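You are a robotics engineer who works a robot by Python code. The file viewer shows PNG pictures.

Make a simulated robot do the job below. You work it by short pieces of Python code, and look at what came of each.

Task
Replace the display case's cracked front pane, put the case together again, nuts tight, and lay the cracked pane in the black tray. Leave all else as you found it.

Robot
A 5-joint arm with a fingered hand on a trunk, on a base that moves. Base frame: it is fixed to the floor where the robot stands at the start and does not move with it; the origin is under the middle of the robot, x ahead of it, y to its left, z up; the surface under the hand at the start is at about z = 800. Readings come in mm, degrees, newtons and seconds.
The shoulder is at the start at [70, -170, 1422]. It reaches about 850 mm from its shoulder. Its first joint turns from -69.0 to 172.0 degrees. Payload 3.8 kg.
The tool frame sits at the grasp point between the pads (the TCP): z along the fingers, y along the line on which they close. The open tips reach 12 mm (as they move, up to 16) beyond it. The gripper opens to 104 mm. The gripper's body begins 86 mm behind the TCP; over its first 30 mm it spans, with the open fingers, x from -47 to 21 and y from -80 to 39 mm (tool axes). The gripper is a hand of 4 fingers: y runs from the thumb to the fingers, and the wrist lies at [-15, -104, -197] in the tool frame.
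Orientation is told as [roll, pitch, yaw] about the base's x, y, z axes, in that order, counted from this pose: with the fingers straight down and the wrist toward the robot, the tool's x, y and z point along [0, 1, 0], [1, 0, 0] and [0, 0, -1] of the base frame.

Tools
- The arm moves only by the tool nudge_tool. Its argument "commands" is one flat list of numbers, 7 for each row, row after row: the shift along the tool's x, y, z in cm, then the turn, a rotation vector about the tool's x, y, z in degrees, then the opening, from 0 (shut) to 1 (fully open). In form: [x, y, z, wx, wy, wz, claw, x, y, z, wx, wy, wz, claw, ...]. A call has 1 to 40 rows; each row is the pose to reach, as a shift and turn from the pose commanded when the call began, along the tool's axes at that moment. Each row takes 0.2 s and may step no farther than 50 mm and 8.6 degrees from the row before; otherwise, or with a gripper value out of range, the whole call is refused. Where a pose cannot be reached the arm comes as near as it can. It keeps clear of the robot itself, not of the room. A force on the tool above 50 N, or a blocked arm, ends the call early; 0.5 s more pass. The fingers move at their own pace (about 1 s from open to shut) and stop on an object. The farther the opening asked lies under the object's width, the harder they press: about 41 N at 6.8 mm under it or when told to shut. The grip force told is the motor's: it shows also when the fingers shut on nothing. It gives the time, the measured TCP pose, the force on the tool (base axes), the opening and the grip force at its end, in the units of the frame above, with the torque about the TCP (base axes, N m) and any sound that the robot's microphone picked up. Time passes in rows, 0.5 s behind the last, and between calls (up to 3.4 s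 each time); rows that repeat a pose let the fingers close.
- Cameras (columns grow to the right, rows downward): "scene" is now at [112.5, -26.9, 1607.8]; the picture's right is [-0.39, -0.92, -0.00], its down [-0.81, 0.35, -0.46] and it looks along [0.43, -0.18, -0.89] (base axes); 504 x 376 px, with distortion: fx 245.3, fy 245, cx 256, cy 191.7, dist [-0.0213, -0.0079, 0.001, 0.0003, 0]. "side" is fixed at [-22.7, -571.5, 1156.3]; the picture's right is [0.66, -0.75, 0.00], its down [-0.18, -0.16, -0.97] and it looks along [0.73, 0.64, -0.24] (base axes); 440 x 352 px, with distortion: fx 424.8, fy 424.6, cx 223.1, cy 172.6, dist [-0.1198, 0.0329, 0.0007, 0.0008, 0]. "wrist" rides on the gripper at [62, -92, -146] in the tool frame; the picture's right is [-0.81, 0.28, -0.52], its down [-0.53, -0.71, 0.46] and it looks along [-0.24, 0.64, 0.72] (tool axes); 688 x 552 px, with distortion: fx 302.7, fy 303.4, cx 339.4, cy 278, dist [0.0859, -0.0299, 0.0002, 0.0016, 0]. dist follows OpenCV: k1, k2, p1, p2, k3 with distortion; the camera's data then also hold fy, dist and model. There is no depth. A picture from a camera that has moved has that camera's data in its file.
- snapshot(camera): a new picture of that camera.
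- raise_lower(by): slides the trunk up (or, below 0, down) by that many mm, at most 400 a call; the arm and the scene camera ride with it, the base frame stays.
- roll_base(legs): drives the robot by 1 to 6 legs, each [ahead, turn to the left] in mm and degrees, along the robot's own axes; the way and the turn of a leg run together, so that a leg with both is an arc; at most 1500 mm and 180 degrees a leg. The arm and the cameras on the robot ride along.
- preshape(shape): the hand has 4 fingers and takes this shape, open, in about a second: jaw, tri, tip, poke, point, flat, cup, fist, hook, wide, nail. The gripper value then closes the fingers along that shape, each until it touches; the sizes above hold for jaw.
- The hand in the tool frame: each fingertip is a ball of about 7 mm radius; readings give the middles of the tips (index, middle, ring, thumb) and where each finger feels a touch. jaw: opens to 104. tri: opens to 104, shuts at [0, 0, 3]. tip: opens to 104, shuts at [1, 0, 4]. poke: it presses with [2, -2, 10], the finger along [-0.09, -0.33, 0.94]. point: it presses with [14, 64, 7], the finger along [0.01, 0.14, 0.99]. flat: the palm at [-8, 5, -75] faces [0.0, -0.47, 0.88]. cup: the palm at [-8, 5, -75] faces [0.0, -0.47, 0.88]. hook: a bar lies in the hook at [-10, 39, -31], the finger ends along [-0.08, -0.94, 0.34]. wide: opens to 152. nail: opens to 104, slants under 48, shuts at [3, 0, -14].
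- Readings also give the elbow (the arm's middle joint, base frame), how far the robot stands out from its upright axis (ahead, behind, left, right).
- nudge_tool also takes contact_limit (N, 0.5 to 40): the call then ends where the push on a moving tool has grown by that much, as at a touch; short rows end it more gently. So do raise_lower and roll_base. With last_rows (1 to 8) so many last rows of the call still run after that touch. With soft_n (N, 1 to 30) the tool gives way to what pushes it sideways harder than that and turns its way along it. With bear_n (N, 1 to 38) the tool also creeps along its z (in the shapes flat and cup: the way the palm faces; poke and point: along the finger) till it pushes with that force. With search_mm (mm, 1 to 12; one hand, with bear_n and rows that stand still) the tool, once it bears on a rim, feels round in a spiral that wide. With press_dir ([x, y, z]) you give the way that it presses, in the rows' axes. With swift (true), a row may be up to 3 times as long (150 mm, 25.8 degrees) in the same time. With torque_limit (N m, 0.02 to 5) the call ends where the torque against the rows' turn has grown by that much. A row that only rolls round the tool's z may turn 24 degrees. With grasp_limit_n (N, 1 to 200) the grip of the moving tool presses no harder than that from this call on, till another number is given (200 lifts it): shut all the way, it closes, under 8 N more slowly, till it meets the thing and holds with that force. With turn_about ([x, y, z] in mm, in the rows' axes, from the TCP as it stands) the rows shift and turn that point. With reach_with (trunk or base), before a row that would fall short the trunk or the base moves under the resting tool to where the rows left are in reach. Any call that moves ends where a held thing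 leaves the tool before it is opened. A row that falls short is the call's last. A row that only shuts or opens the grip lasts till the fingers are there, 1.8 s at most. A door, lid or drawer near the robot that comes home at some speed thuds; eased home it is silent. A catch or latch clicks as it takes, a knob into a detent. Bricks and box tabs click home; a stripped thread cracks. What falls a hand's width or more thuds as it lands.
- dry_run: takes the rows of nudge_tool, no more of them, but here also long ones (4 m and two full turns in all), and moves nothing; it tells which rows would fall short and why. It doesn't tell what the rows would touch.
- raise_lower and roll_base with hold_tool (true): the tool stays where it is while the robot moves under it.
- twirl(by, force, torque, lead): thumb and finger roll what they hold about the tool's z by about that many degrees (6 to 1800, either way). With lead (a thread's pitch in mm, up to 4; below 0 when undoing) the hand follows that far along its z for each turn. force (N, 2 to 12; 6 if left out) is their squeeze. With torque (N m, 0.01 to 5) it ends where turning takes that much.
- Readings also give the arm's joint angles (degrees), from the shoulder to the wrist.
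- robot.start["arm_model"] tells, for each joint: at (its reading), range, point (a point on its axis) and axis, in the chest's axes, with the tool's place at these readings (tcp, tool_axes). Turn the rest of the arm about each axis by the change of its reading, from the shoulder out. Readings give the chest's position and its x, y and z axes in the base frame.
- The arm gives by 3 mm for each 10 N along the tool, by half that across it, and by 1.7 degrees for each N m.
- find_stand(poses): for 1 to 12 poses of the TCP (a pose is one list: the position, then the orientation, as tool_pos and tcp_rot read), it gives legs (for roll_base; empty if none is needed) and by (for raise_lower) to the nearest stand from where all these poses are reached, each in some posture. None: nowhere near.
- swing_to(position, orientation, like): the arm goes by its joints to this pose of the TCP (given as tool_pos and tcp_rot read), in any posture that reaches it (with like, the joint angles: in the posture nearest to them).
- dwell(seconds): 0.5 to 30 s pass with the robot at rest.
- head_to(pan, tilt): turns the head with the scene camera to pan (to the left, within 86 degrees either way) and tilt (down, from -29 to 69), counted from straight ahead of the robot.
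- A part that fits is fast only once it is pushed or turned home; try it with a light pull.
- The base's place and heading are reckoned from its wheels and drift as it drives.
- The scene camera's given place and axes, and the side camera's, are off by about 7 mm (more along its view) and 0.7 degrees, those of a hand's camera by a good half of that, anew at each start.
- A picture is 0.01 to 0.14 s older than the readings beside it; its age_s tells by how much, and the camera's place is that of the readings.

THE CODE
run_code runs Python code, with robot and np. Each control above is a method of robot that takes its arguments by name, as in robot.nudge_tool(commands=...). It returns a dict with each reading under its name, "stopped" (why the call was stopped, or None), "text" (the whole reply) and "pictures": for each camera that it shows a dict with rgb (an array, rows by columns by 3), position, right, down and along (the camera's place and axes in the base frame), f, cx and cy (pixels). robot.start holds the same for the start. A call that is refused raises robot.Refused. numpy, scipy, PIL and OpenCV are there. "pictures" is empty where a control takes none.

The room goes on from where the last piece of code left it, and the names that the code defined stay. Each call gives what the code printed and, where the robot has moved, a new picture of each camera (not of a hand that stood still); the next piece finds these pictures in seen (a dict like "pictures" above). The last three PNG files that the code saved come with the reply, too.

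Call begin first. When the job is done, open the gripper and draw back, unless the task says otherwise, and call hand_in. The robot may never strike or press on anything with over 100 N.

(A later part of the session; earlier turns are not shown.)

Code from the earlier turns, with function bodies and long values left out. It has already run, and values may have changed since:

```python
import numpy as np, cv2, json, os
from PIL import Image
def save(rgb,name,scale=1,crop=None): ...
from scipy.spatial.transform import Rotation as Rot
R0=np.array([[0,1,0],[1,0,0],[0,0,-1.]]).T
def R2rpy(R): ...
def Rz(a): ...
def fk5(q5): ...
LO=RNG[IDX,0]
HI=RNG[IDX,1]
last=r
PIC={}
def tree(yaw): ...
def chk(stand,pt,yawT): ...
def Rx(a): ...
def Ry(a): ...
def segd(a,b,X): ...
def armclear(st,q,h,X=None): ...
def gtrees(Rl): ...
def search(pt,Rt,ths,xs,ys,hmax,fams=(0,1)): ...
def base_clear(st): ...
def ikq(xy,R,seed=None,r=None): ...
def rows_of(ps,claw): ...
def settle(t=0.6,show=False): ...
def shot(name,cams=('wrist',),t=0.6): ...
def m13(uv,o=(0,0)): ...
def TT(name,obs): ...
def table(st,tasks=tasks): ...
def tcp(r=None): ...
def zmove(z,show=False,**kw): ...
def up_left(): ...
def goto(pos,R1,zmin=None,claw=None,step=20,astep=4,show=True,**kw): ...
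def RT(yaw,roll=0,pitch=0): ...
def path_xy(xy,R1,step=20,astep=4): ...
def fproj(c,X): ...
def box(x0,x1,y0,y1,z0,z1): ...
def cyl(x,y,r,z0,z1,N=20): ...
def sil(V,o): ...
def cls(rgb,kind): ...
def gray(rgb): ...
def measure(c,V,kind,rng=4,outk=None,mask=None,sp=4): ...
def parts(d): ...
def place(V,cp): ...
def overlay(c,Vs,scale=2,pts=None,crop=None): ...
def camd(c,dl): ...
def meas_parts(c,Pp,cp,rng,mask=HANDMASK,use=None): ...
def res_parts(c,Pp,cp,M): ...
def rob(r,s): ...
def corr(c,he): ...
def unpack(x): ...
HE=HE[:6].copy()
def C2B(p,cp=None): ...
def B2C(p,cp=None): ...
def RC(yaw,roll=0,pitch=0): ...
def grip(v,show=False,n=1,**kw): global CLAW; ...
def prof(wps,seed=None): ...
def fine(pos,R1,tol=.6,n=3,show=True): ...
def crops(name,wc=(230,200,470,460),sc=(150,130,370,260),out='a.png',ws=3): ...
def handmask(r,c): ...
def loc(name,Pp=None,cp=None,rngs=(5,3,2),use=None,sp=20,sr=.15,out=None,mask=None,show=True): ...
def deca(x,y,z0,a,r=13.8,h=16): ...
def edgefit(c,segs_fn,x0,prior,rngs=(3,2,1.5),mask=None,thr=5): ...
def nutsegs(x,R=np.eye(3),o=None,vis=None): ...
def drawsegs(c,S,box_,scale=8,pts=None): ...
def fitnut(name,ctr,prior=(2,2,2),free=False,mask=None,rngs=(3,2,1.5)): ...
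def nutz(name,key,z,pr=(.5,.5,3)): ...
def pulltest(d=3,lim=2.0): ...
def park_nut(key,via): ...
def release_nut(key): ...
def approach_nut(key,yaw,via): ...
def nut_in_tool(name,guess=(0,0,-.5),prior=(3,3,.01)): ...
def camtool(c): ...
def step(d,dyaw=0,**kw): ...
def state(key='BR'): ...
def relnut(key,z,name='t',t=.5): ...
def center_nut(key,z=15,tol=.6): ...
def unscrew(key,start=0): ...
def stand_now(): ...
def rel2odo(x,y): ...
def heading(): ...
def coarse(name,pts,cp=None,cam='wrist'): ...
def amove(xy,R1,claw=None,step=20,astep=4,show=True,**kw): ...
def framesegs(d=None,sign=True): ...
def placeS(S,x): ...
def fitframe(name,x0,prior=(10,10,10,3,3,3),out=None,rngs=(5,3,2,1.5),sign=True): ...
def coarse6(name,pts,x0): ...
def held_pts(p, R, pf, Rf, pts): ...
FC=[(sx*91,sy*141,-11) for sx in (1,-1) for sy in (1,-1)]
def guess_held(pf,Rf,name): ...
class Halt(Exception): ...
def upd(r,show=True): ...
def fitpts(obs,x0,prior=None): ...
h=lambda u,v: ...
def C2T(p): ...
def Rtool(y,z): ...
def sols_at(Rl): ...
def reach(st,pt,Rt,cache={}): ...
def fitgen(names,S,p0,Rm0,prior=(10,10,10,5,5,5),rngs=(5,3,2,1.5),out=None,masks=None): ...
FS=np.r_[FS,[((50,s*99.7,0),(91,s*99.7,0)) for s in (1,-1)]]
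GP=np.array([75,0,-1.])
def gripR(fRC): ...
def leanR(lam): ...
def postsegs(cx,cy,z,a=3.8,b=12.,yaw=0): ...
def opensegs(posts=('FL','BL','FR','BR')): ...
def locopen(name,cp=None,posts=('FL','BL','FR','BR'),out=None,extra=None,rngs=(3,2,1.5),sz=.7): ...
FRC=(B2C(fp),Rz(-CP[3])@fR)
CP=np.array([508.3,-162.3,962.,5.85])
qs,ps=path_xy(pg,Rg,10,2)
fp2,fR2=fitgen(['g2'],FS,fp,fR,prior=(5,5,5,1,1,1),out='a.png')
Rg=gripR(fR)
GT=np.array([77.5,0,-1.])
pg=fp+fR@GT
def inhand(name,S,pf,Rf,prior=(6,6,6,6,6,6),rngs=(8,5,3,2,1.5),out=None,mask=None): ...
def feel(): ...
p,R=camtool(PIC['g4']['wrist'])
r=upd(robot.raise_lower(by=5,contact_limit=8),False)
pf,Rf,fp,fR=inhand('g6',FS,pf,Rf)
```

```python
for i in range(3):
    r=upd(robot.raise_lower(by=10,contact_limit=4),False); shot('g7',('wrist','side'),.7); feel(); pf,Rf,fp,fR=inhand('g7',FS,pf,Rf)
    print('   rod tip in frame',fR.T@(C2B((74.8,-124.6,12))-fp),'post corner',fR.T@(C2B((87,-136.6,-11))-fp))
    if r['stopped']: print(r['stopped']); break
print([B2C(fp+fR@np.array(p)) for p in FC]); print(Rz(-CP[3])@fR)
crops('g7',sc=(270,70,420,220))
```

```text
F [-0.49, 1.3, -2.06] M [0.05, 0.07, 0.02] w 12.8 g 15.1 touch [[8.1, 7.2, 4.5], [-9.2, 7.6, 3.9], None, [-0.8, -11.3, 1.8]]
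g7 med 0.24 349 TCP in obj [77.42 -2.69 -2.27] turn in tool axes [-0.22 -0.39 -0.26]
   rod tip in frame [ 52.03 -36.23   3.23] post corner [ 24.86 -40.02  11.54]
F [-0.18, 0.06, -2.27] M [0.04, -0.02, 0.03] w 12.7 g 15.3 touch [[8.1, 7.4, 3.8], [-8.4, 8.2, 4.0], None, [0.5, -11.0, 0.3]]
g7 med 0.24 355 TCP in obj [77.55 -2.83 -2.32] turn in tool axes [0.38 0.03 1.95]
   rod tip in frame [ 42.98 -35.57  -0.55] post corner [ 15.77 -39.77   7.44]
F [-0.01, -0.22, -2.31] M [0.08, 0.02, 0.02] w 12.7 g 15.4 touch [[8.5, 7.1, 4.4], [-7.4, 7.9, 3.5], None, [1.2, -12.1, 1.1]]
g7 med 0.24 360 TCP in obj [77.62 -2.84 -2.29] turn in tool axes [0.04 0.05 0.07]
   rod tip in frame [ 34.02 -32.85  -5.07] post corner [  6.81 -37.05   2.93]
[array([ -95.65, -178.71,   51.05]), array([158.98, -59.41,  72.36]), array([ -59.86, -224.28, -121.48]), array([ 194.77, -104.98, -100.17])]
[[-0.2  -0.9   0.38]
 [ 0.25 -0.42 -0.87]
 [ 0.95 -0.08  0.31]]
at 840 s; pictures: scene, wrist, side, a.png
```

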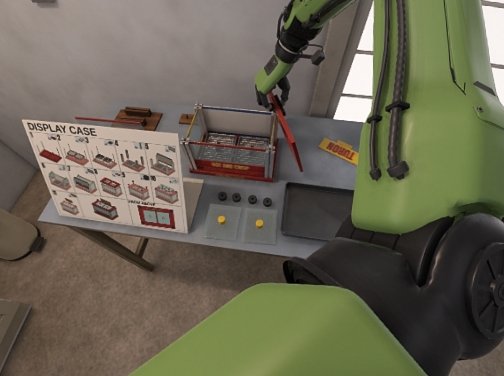

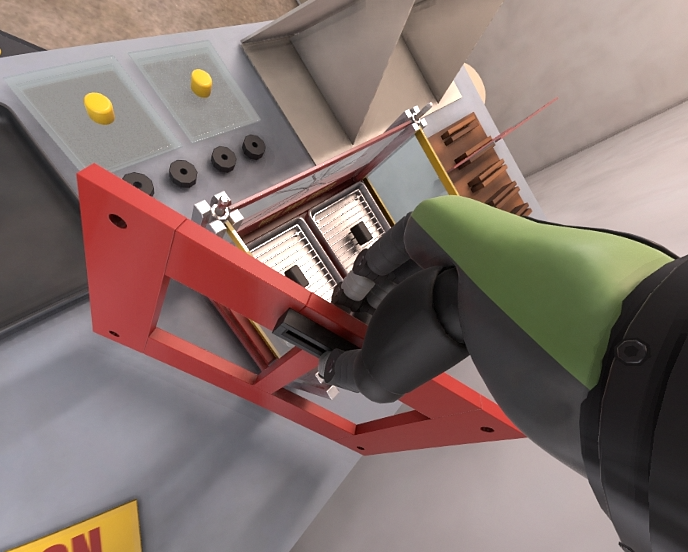

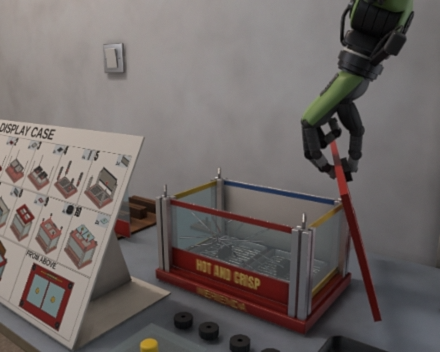

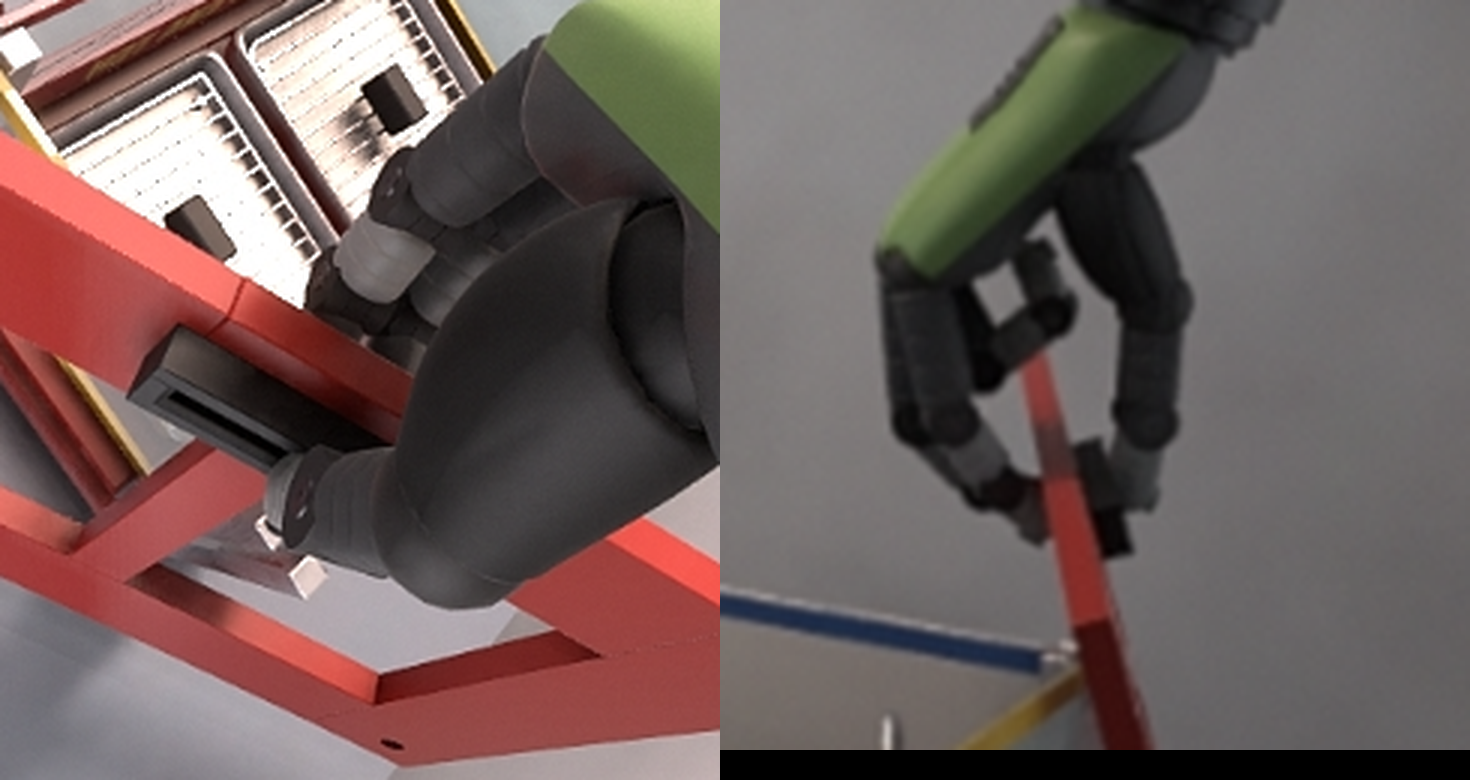

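```python
def tool_for(po,Ro,pf,Rf): return po+Ro@pf,Ro@Rf
CASEPTS=np.array([(sx*74.8+a,sy*124.6+b,z) for sx in (1,-1) for sy in (1,-1) for a in (-12,12) for b in (-12,12) for z in range(-141,-10,10)]+[(sx*74.8,sy*124.6,z) for sx in (1,-1) for sy in (1,-1) for z in (-5,3,12)],float)
def frame_clear(p,R,pf,Rf):
    Ro=R@Rf.T; X=(C2B(CASEPTS)-(p-Ro@pf))@Ro
    def bd(lo,hi): return np.linalg.norm(np.maximum(np.maximum(np.array(lo)-X,X-np.array(hi)),0),axis=1).min()
    return min(bd((-91,-141,-11),(-50,141,0)),bd((50,-141,-11),(91,141,0)),bd((-91,-141,-11),(91,-100,0)),bd((-91,100,-11),(91,141,0)),bd((-91,-10,-11),(91,10,0)))
def show_path(ps,pf,Rf,qs=None,every=2):
    for i in list(range(0,len(ps)-1,every))+[len(ps)-1]:
        p,R=ps[i]; cs=B2C(held_pts(p,R,pf,Rf,FC)); print(B2C(p).round(),'low',round(cs[:,2].min()),'clear',round(frame_clear(p,R,pf,Rf)),'' if qs is None else qs[i].round())
p,R=tcp(); w1=p+Rz(CP[3])@[14,-38,0]
qs,ps=path_xy(w1,R,6,1); show_path(ps,pf,Rf,qs)
L=Rz(CP[3])@leanR(18); po=C2B((60,-194,-161))+L@[91,0,11]; pt,Rt=tool_for(po,L,pf,Rf); print(B2C(pt),R2rpy(Rt),ikq(pt,Rt))
```

```text
[  38. -129.   50.] low -123 clear 4 [-56. 140.  76.  42.  74.]
[  42. -140.   43.] low -131 clear 4 [-57. 138.  75.  43.  72.]
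[  46. -151.   36.] low -137 clear 10 [-58. 137.  73.  43.  71.]
[  50. -162.   30.] low -143 clear 17 [-59. 136.  72.  44.  69.]
[  52. -167.   28.] low -146 clear 18 [-59. 135.  72.  44.  69.]
[  62.84 -150.18    2.06] [-0.65 16.41 94.66] (array([-58.9 , 137.57,  68.97,  42.1 ,  96.02]), np.float64(1009.163099904962))
at 840 s; pictures: none, as the robot has not moved
```

```python
upd(robot.raise_lower(by=8,contact_limit=4),False); settle(.5)
p,R=tcp(); w1=p+Rz(CP[3])@[9,-42,0]
r=amove(w1,R,step=5,contact_limit=3); assert not r['stopped']
shot('g8',('wrist','side'),.6); feel(); pf,Rf,fp,fR=inhand('g8',FS,pf,Rf)
L=Rz(CP[3])@leanR(18); po=C2B((62,-196,-161))+L@[91,0,11]; pt,Rt=tool_for(po,L,pf,Rf)
qs,ps=path_xy(pt,Rt,6,1.5); show_path(ps,pf,Rf,qs)
```

```text
t 844.4 pos [573.1, -326.5, 990.4] rot [-5.2, 16.6, 118.3] F [0.3, 0.6, -3.0] w 12.7 g 14.6 q [-60.1, 134.9, 73.0, 41.9, 68.3] h 1306.2 base [-100.6, -424.2, 49.8]  
F [-0.19, 0.06, -2.38] M [0.01, 0.06, -0.03] w 12.7 g 14.8 touch [[9.5, 6.7, 4.4], [-8.1, 7.9, 3.9], None, [1.0, -11.7, 0.7]]
g8 med 0.24 359 TCP in obj [77.41 -2.9  -2.34] turn in tool axes [-0.14  0.17  0.27]
[  46. -170.   29.] low -144 clear 21 [-60. 135.  73.  42.  69.]
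[  48. -168.   34.] low -138 clear 25 [-60. 135.  73.  42.  72.]
[  51. -166.   38.] low -133 clear 28 [-60. 135.  72.  42.  75.]
[  53. -164.   42.] low -127 clear 31 [-59. 136.  71.  42.  78.]
[  55. -162.   46.] low -122 clear 31 [-59. 136.  71.  42.  81.]
[  57. -160.   50.] low -117 clear 31 [-59. 136.  70.  42.  84.]
[  59. -158.   54.] low -112 clear 31 [-59. 137.  70.  43.  88.]
[  62. -155.   58.] low -107 clear 30 [-59. 137.  69.  43.  91.]
[  64. -153.   61.] low -103 clear 29 [-59. 137.  68.  43.  94.]
[  65. -152.   62.] low -100 clear 29 [-59. 137.  68.  43.  96.]
at 845 s; pictures: scene, wrist, side
```

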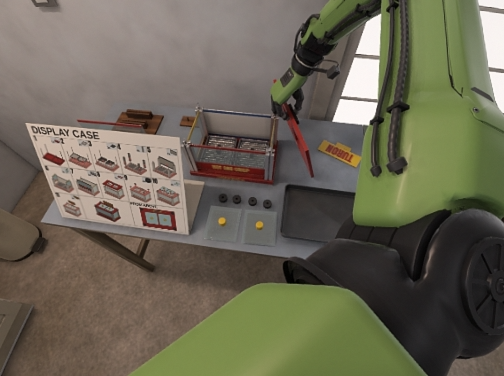

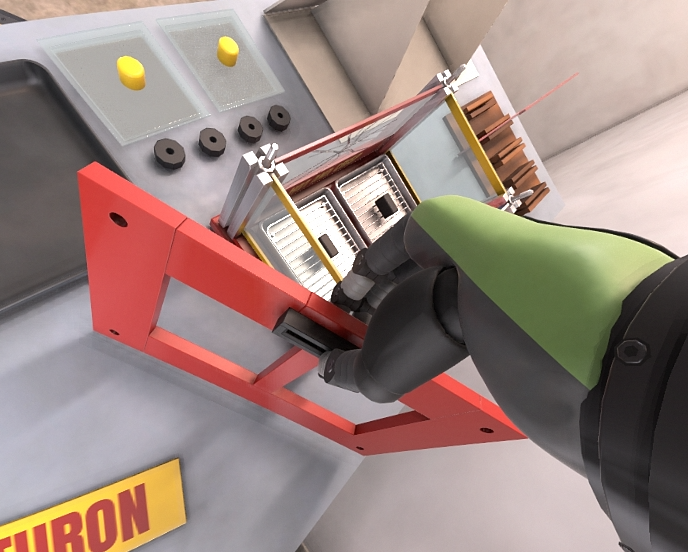

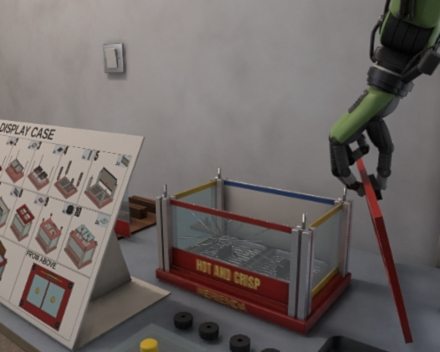

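```python
L=Rz(CP[3])@leanR(13); po=C2B((45,-178,-161))+L@[91,0,11]; pt,Rt=tool_for(po,L,pf,Rf); print(B2C(pt))
qs,ps=path_xy(pt,Rt,6,1.5); show_path(ps,pf,Rf,qs,4)
assert min(frame_clear(p,R,pf,Rf) for p,R in ps)>8
r=amove(pt,Rt,step=6,astep=1.5,contact_limit=3); assert not r['stopped']
settle(.5); fine(np.r_[pt[:2],pt[2]+28],Rt,tol=1)
shot('g9',('wrist','side'),.6); feel(); pf,Rf,fp,fR=inhand('g9',FS,pf,Rf)
x=locopen('g9',posts=('FL','FR'),rngs=(5,3,2,1.5)); print([B2C(fp+fR@np.array(p),x) for p in FC]); print(B2C(camtool(PIC['g9']['wrist'])[0],x))
save(PIC['g9']['wrist']['rgb'],'a.png',2)
```

```text
[  47.9  -148.56    5.04]
[  46. -170.   29.] low -144 clear 21 [-60. 135.  73.  42.  69.]
[  47. -165.   41.] low -131 clear 29 [-58. 135.  73.  42.  75.]
[  47. -160.   52.] low -119 clear 29 [-57. 134.  74.  41.  80.]
[  47. -155.   62.] low -107 clear 27 [-55. 134.  74.  41.  86.]
[  48. -150.   70.] low -97 clear 24 [-54. 134.  75.  40.  92.]
[  48. -149.   72.] low -94 clear 22 [-54. 134.  75.  39.  94.]
t 848.8 pos [571.9, -305.6, 1034.1] rot [-0.3, 11.4, 95.3] F [0.2, -0.5, -2.4] w 12.8 g 15.3 q [-53.4, 133.7, 74.8, 40.2, 93.5] h 1302.8 base [-100.6, -424.2, 49.8]  
C [  48.18 -148.99   34.22] err [ 0.33 -0.4   1.18] rot err [-0.14 -0.15 -0.13]
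F [-0.26, -0.15, -2.17] M [0.0, 0.01, 0.02] w 12.8 g 14.7 touch [[8.5, 7.8, 3.5], [-7.9, 7.4, 2.8], None, [0.6, -12.5, 1.0]]
g9 med 0.23 363 TCP in obj [77.67 -2.82 -2.34] turn in tool axes [ 0.16 -0.8   0.88]
g9 open case pose [ 507.51 -161.8   962.73    5.51] med 0.26 40
[array([ -92.92, -135.51,   40.7 ]), array([ 189.  , -138.22,   46.85]), array([ -89.45, -176.74, -136.53]), array([ 192.47, -179.46, -130.38])]
[  50.99 -148.34   32.82]
at 855 s; pictures: scene, wrist, side, a.png
```

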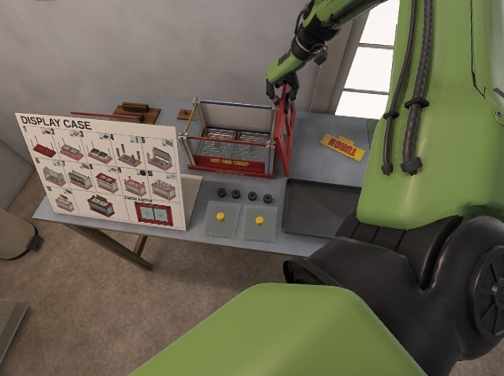

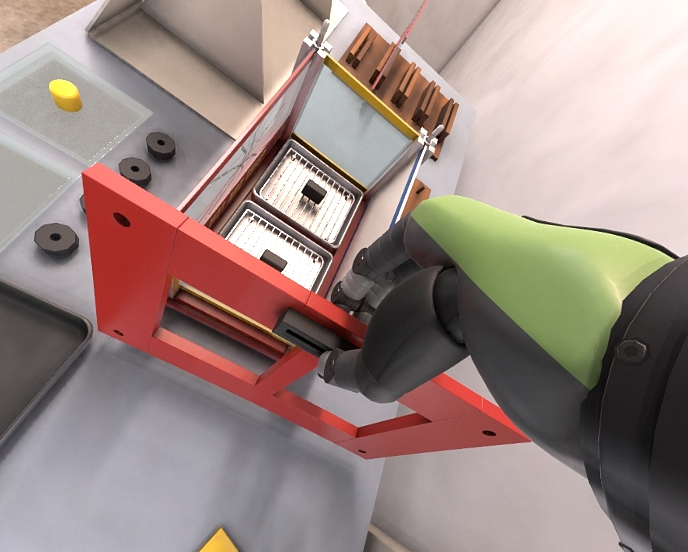

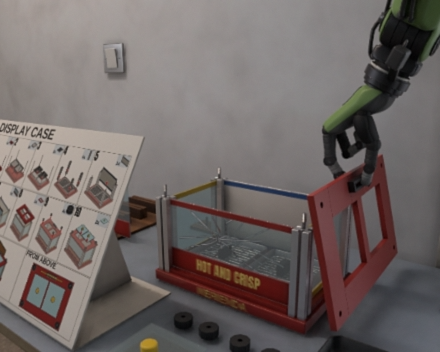

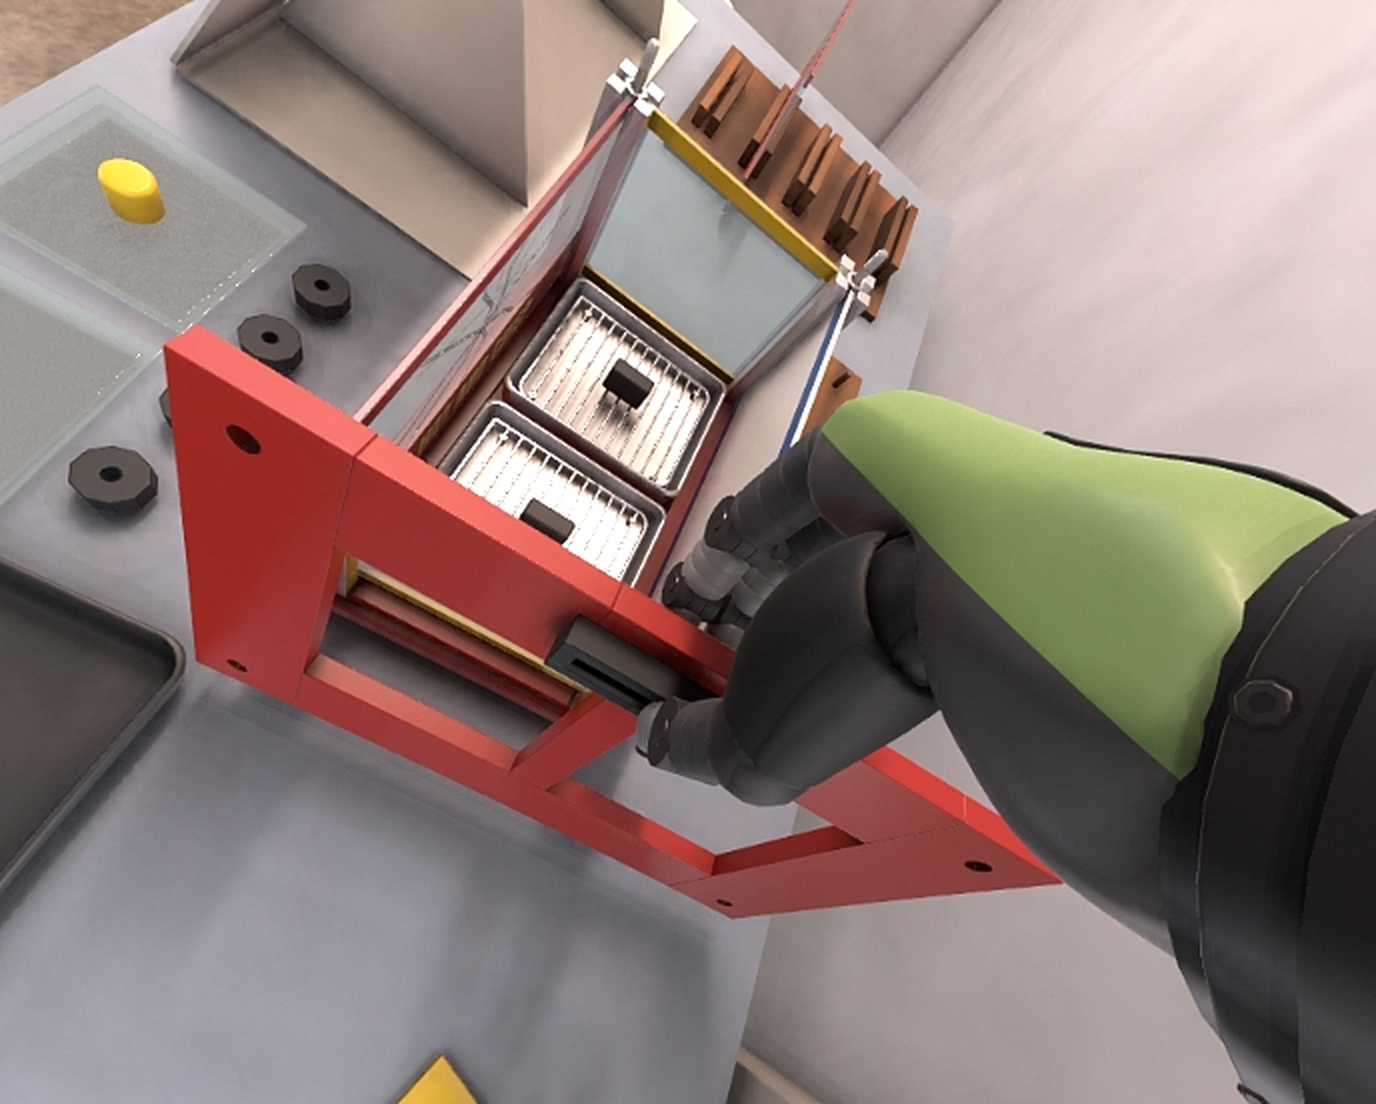

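```python
r=upd(robot.raise_lower(by=-33,contact_limit=2.5)); shot('g10',('wrist','side'),.8); feel(); pf,Rf,fp,fR=inhand('g10',FS,pf,Rf)
print([B2C(fp+fR@np.array(p)) for p in FC],B2C(tcp()[0]))
crops('g10',sc=(280,130,420,350))
```

```text
t 857.5 pos [573.5, -305.1, 967.9] rot [-0.7, 11.5, 94.9] F [0.7, 0.0, -1.7] w 13.0 g 15.1 q [-53.6, 133.8, 75.0, 39.5, 93.8] h 1239.9 base [-100.6, -424.2, 49.8] STOP the force on the tool changed by as much as was asked; the commanded pose is now the measured one
F [-0.19, 0.22, -1.6] M [0.05, 0.0, 0.01] w 13.0 g 15.3 touch [[8.5, 6.7, 4.2], [-8.1, 7.2, 2.9], None, [1.4, -11.8, 1.3]]
g10 med 0.27 358 TCP in obj [77.58 -2.57 -2.45] turn in tool axes [-0.08  1.09  0.01]
[array([ -93.55, -134.85,   17.65]), array([ 188.41, -139.98,   16.89]), array([ -94.76, -175.67, -159.71]), array([ 187.19, -180.8 , -160.47])] [  49.55 -148.67    6.25]
at 858 s; pictures: scene, wrist, side, a.png
```

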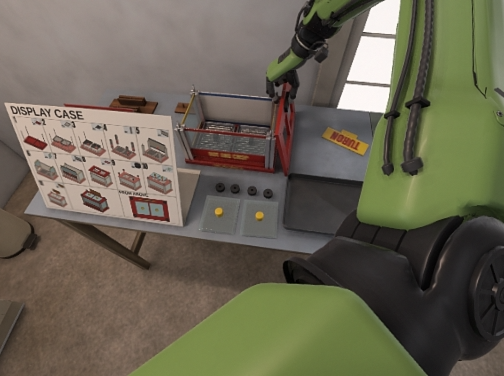

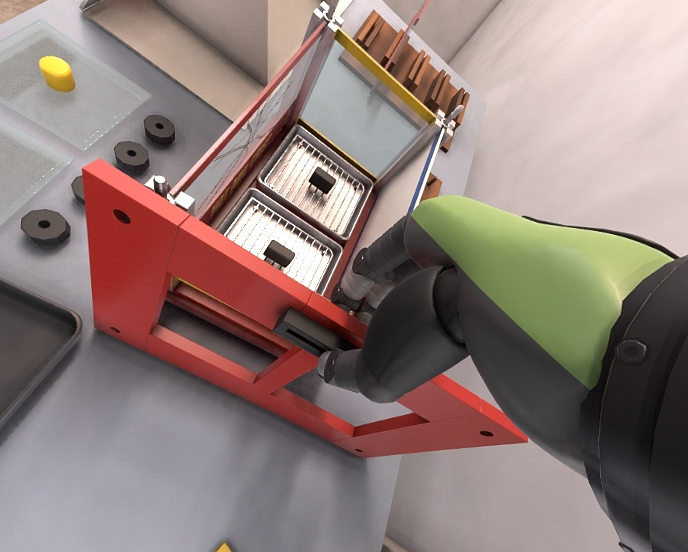

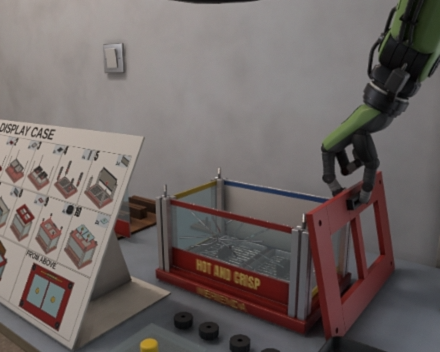

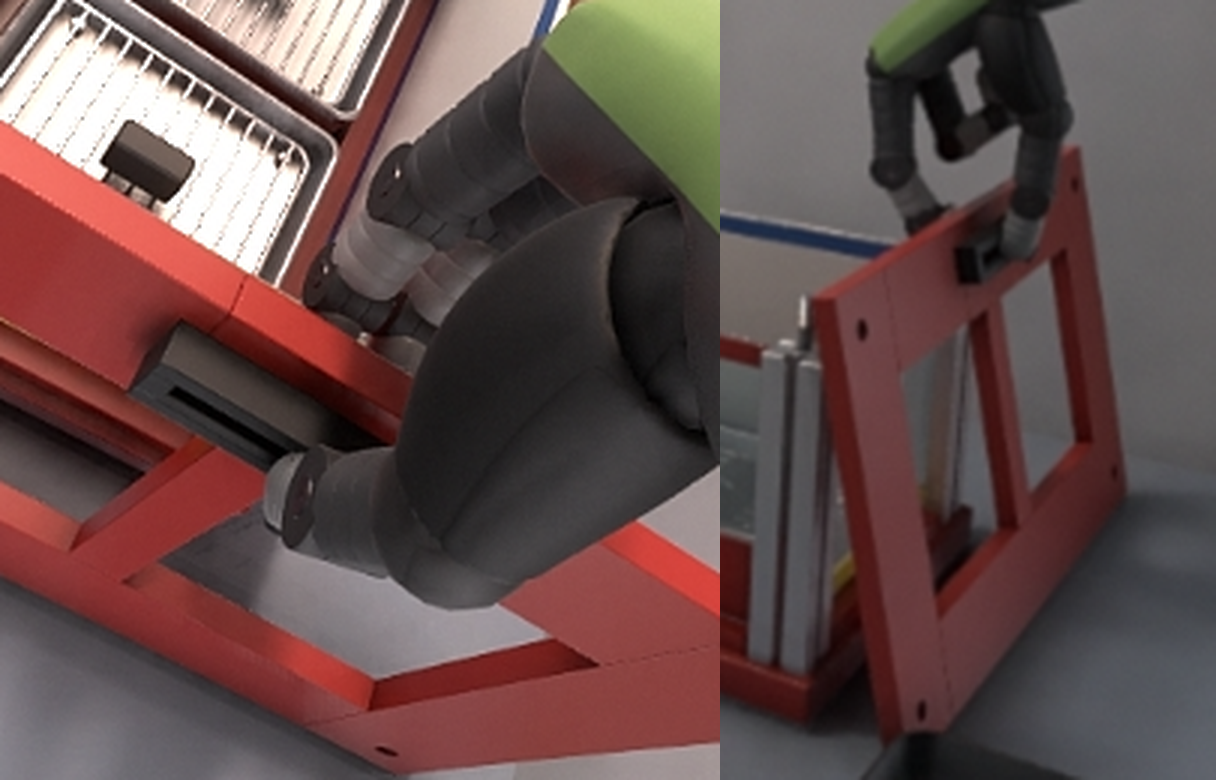

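```python
upd(robot.raise_lower(by=-.8),False); settle(.8); feel()
r=step((0,3),contact_limit=3); settle(.6); feel(); print(B2C(tcp()[0]))
for v in (.2,.24,.28): grip(v); 
shot('g11',('wrist','side'),.6); feel(); print(last['fingertips']); _,_,fp,fR=inhand('g11',FS,pf,Rf); print([B2C(fp+fR@np.array(p)) for p in FC],B2C(tcp()[0]))
crops('g11',sc=(280,130,420,350))
```

```text
F [1.25, 0.64, 0.5] M [0.04, 0.0, 0.02] w 13.0 g 14.7 touch [[8.4, 6.3, 4.2], [-7.7, 7.4, 3.1], None, [1.2, -11.3, 1.9]]
F [-0.11, -0.31, -2.08] M [0.06, -0.01, 0.01] w 13.0 g 15.1 touch [[8.9, 7.8, 4.0], [-7.6, 6.6, 3.2], None, [0.9, -12.2, 1.2]]
[  49.46 -145.62    9.13]
F [0.25, 0.15, 0.27] M [0.02, 0.04, -0.03] w 28.3 g 0.0 touch None
[[8.8, 20.8, 3.7], [-7.5, 21.4, 4.2], [-24.7, -7.1, -55.3], [0.7, -21.8, 2.8]]
g11 med 0.23 353 TCP in obj [78.95 -3.1  -0.98] turn in tool axes [-2.01  0.15  0.43]
[array([ -94.11, -128.89,   18.21]), array([ 187.81, -135.64,   17.89]), array([ -95.14, -163.37, -160.49]), array([ 186.78, -170.13, -160.81])] [  49.8  -145.78    8.85]
at 864 s; pictures: scene, wrist, side, a.png
```

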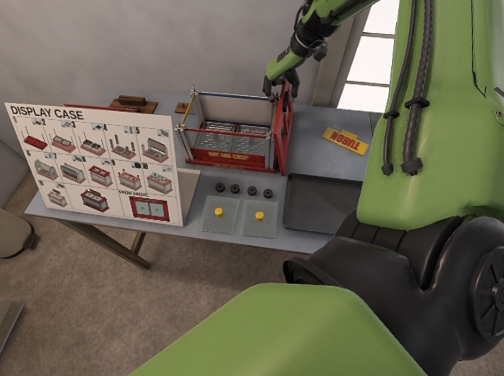

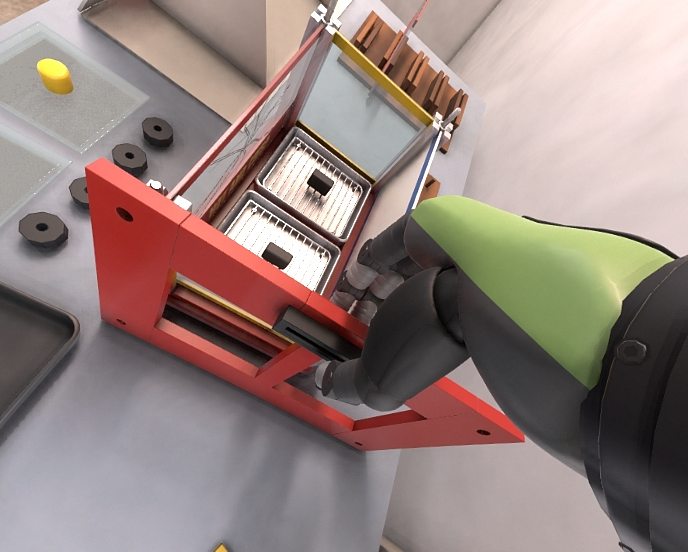

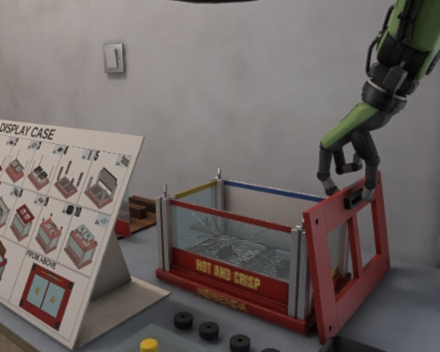

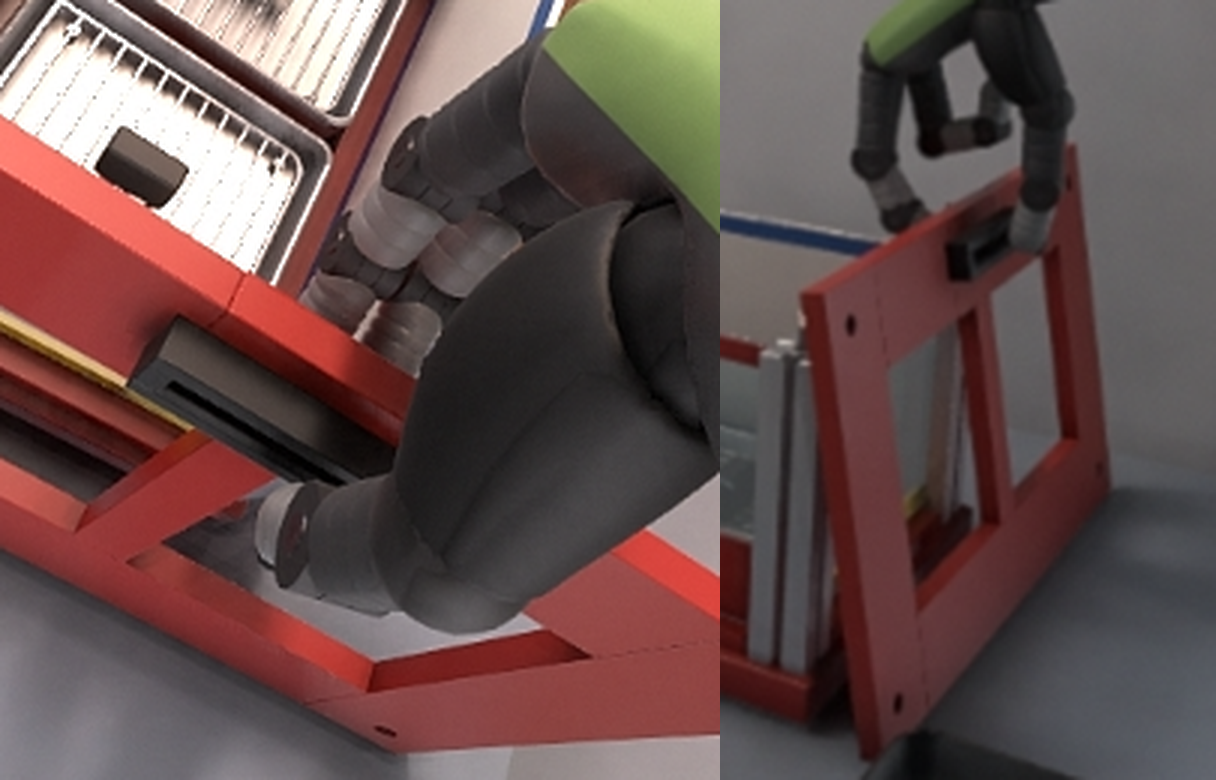

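```python
r=upd(robot.raise_lower(by=6,contact_limit=2.5),False); assert not r['stopped']
grip(.36); r=upd(robot.raise_lower(by=24,contact_limit=2.5),False); assert not r['stopped']
r=upd(robot.raise_lower(by=70),False)
shot('g12',('wrist','side','scene')); fp,fR=fitgen(['g12'],FS,fp,fR,prior=(5,5,5,2,2,2),out='a.png'); FRC=(B2C(fp),Rz(-CP[3])@fR); print(FRC)
# stands for the bar grip and for laying the frame on the tray
fRC=FRC[1]; Rbar=Rtool(-fRC[:,1],-fRC[:,2]); pbar=FRC[0]+fRC@[3,0,-2]; print(pbar,Rbar)
seq=[(C2T(pbar),Rbar),(C2T(pbar+[0,-70,60]),Rbar),(C2T((20,-260,0)),Rx(40)@R0),(C2T((0,-280,-20)),Rx(20)@R0),(C2T((-180,-320,-125)),R0)]
res=[]
for th in range(15,61,5):
    for x in range(-240,0,20):
        for y in range(-480,-60,20):
            st=np.array([x,y,th],float)
            if base_clear(st)<30: continue
            o=[[s for s in reach(st,*ps) if s[2][0]<0 and s[1]<1470] for ps in seq[:4]]
            if all(o):
                o5=[s for s in reach(st,*seq[4]) if s[2][0]<0]
                res.append((min(a[0][0] for a in o),x,y,th,*[a[0][1] for a in o],o5[0][0] if o5 else -1,o5[0][1] if o5 else -1))
res=np.array(res)
for th in np.unique(res[:,3]):
    rr=res[res[:,3]==th]; print(len(rr),rr[np.argsort(-rr[:,0])][:1].round(),rr[np.argsort(-np.minimum(rr[:,0],rr[:,-2]))][:1].round())
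```

```text
g12 [ 0.73 -2.72  1.47 -0.15  0.05 -0.18] med 0.13 269
(array([  46.52, -163.08,  -67.75]), array([[ 0.01, -1.  , -0.03],
       [ 0.19,  0.03, -0.98],
       [ 0.98,  0.  ,  0.19]]))
[  46.6  -160.54  -65.19] [[ 0.01  1.    0.03]
 [ 0.19 -0.03  0.98]
 [ 0.98 -0.   -0.19]]
26 [[  18.  -40. -220.   15. 1074. 1170. 1296. 1323.   20. 1401.]] [[  18.  -40. -220.   15. 1074. 1170. 1296. 1323.   20. 1401.]]
41 [[  18.  -60. -260.   20. 1092. 1206. 1313. 1332.   31. 1484.]] [[  18.  -60. -260.   20. 1092. 1206. 1313. 1332.   31. 1484.]]
70 [[  17.  -60. -140.   25. 1213. 1250. 1367. 1401.   27. 1487.]] [[  17.  -60. -140.   25. 1213. 1250. 1367. 1401.   27. 1487.]]
85 [[  18.  -80. -160.   30. 1236. 1272. 1381. 1419.   35. 1530.]] [[  18.  -80. -160.   30. 1236. 1272. 1381. 1419.   35. 1530.]]
115 [[  20.  -80. -140.   35. 1271. 1281. 1407. 1446.   26. 1549.]] [[  20.  -80. -120.   35. 1259. 1256. 1392. 1441.   30. 1528.]]
133 [[  22.  -80. -300.   40. 1333. 1394. 1464. 1468.   -1.   -1.]] [[  20. -140. -180.   40. 1254. 1263. 1384. 1422.   30. 1542.]]
107 [[  22. -120. -320.   45. 1335. 1386. 1465. 1467.   -1.   -1.]] [[  19. -180. -220.   45. 1239. 1246. 1380. 1412.   22. 1551.]]
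72 [[  22. -160. -340.   50. 1328. 1373. 1463. 1462.   -1.   -1.]] [[  18. -240. -280.   50. 1206. 1208. 1352. 1376.   27. 1546.]]
39 [[  21. -180. -420.   55. 1338. 1390. 1460. 1445.   -1.   -1.]] [[  12. -240. -480.   55. 1226. 1314. 1361. 1359.   24. 1376.]]
14 [[  18. -220. -460.   60. 1318. 1362. 1437. 1421.   -1.   -1.]] [[  15. -240. -480.   60. 1282. 1341. 1399. 1394.   -1.   -1.]]
at 870 s; pictures: scene, wrist, side, a.png
```

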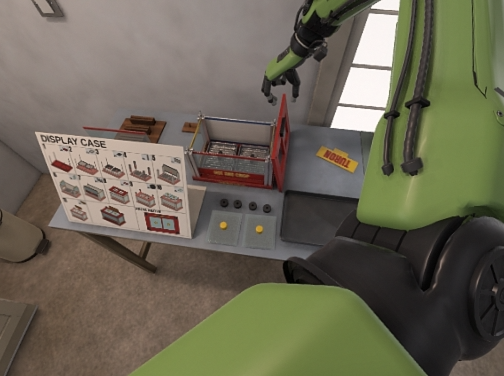

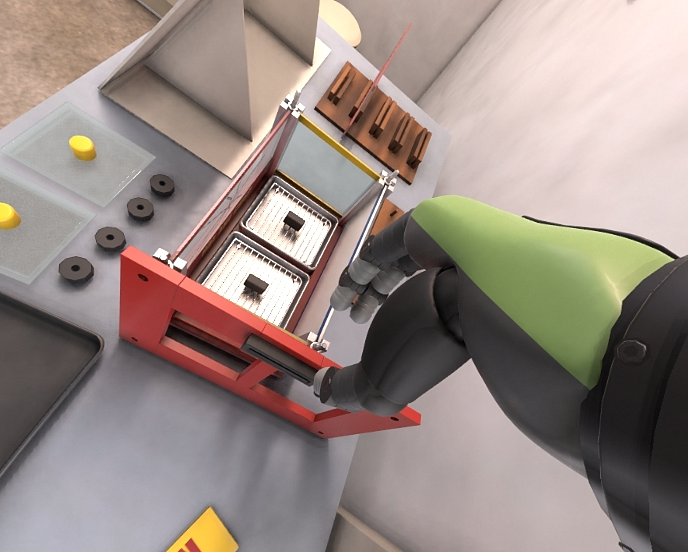

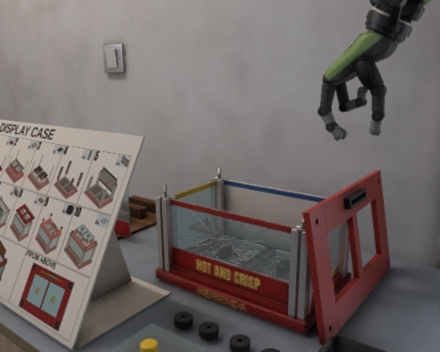

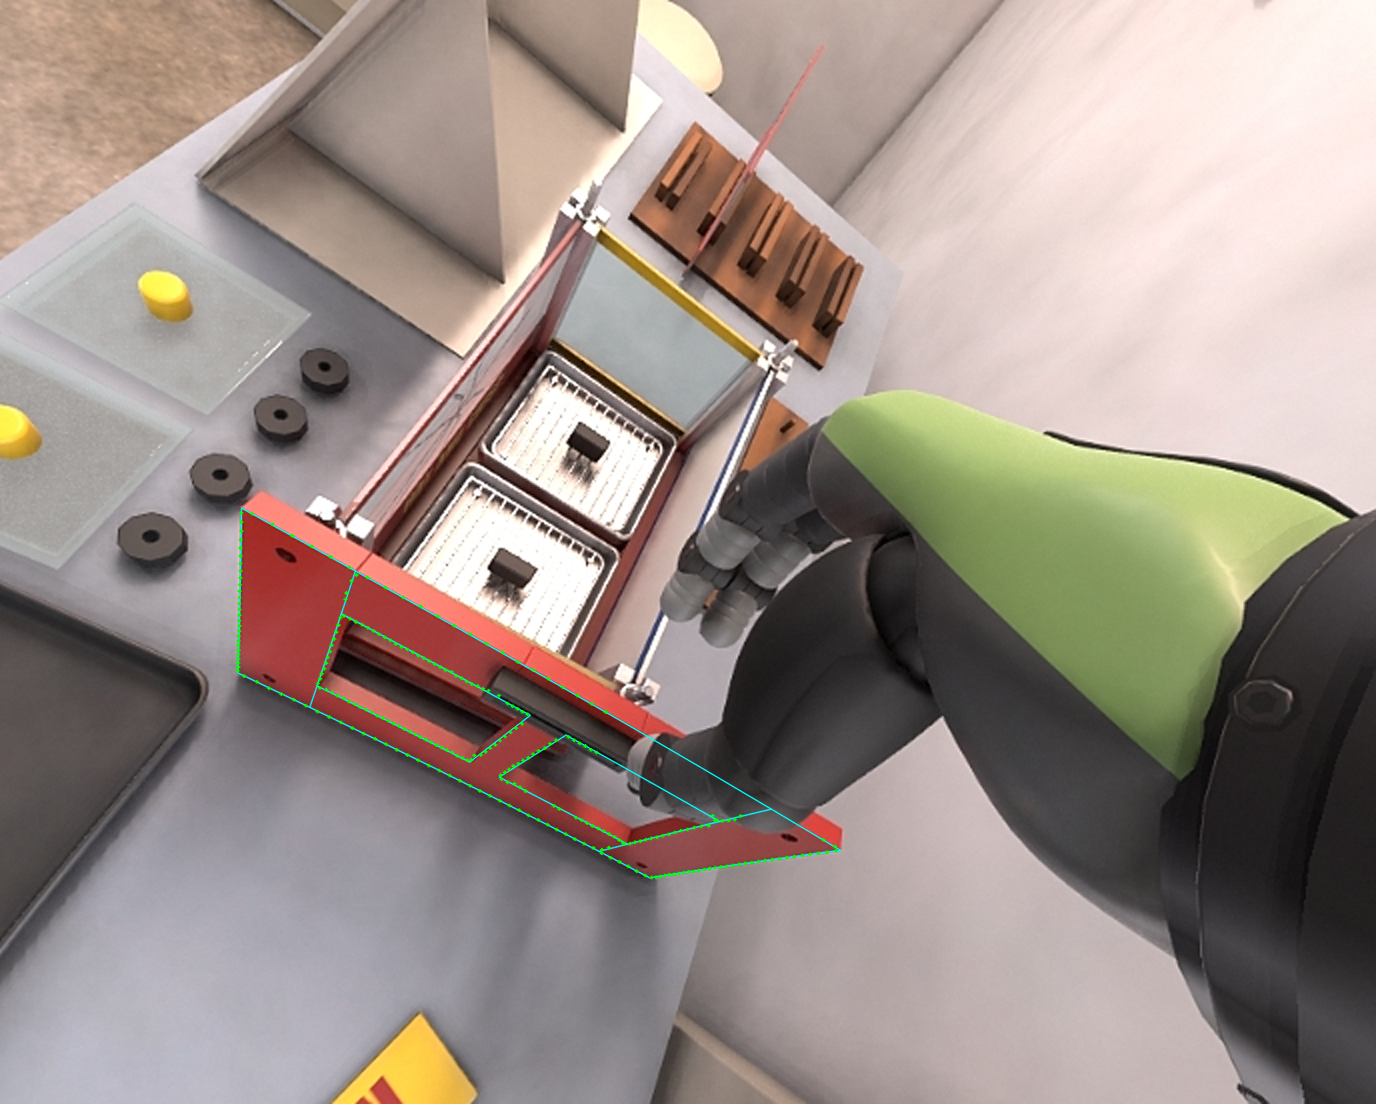

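```python
def ik_st(st,pt,Rt,seed):
    Rb=Rz(st[2]); pl=Rb.T@(np.array(pt,float)-[st[0],st[1],0]); Rl=Rb.T@Rt; q=np.array(seed,float)
    def res(q): p,Rr,_=fk5(q); return np.r_[p[:2]-pl[:2],200*Rot.from_matrix(Rr@Rl.T).as_rotvec()]
    for it in range(30):
        f=res(q)
        if np.linalg.norm(f)<1e-2: return q,pt[2]-fk5(q)[0][2]
        J=np.array([(res(q+1e-3*e)-f)/1e-3 for e in np.eye(5)]).T; d=-np.linalg.solve(J.T@J+1e-6*np.eye(5),J.T@f); q=q+d*min(1,10/np.abs(d).max())
    return None,None
def trace(st,wps,seed,n=6,show=True):
    """wps: (C position, R in C); prints trunk height needed and joints along straight pieces"""
    q=seed; out=[]
    for k,((pa,Ra),(pb,Rb)) in enumerate(zip([wps[0]]+wps[:-1],wps)):
        w=Rot.from_matrix(Ra.T@Rb).as_rotvec()
        for t in (np.arange(1,n+1)/n if k else [1]):
            p=np.array(pa)*(1-t)+np.array(pb)*t; q,hh=ik_st(st,C2T(p),Ra@Rot.from_rotvec(w*t).as_matrix(),q)
            if q is None: 
                if show: print('  fails at',k,t)
                return None
            out.append((hh,np.minimum(q-LO,HI-q).min(),*q))
        if show: print('  ',np.array(pb).round(),'h',round(hh),'q',q.round())
    return np.array(out)
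for st in ((-146,-423,43.5),(-146,-330,40),(-146,-270,35),(-120,-230,30)):
    s=[x for x in reach(np.array(st,float),C2T(pbar),Rbar) if x[2][0]<0]; print(st,round(base_clear(np.array(st,float))))
    if not s: continue
    o=trace(st,[(pbar,Rbar),(pbar+[0,-70,30],Rbar),((0,-280,-50),Rx(40)@R0),((-60,-330,-70),Rx(10)@R0),((-100,-340,-90),R0),((-165,-340,-130),R0)],s[0][2])
    if o is not None: print('   min margin',o[:,1].min(),'max h',o[:,0].max())
```

```text
(-146, -423, 43.5) 60
   [  47. -161.  -65.] h 1234 q [-14.  54.  81.  19. 136.]
   [  47. -231.  -35.] h 1311 q [-15.  52.  64.  35. 134.]
   [   0 -280  -50] h 1360 q [-37.  67.  87.   0. 123.]
   [ -60 -330  -70] h 1366 q [-52.  78. 106. -35. 118.]
   [-100 -340  -90] h 1338 q [-58.  82. 116. -51. 118.]
  fails at 5 0.3333333333333333
(-146, -330, 40) 97
   [  47. -161.  -65.] h 1244 q [-16.  57.  70.  33. 138.]
   [  47. -231.  -35.] h 1290 q [-16.  57.  56.  47. 138.]
   [   0 -280  -50] h 1366 q [-38.  68.  75.  16. 122.]
   [ -60 -330  -70] h 1404 q [-49.  69.  91. -18. 107.]
   [-100 -340  -90] h 1414 q [-46.  60.  95. -32.  91.]
  fails at 5 0.3333333333333333
(-146, -270, 35) 102
   [  47. -161.  -65.] h 1197 q [-17.  64.  72.  36. 144.]
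   [  47. -231.  -35.] h 1235 q [-17.  65.  57.  50. 145.]
   [   0 -280  -50] h 1332 q [-39.  74.  72.  23. 125.]
   [ -60 -330  -70] h 1388 q [-50.  75.  86. -10. 108.]
   [-100 -340  -90] h 1395 q [-50.  68.  93. -25.  96.]
   [-165 -340 -130] h 1508 q [-28.  36.  63.  -9.  60.]
   min margin 15.425695600191226 max h 1508.102554052104
(-120, -230, 30) 82
   [  47. -161.  -65.] h 1180 q [-19.  67.  75.  37. 145.]
   [  47. -231.  -35.] h 1215 q [-18.  68.  61.  51. 146.]
   [   0 -280  -50] h 1321 q [-40.  77.  73.  26. 125.]
   [ -60 -330  -70] h 1384 q [-50.  76.  86.  -7. 105.]
   [-100 -340  -90] h 1395 q [-50.  68.  92. -21.  92.]
   [-165 -340 -130] h 1457 q [-38.  44.  77. -13.  66.]
   min margin 15.346786293343762 max h 1456.875645942355
at 870 s; pictures: none, as the robot has not moved
```

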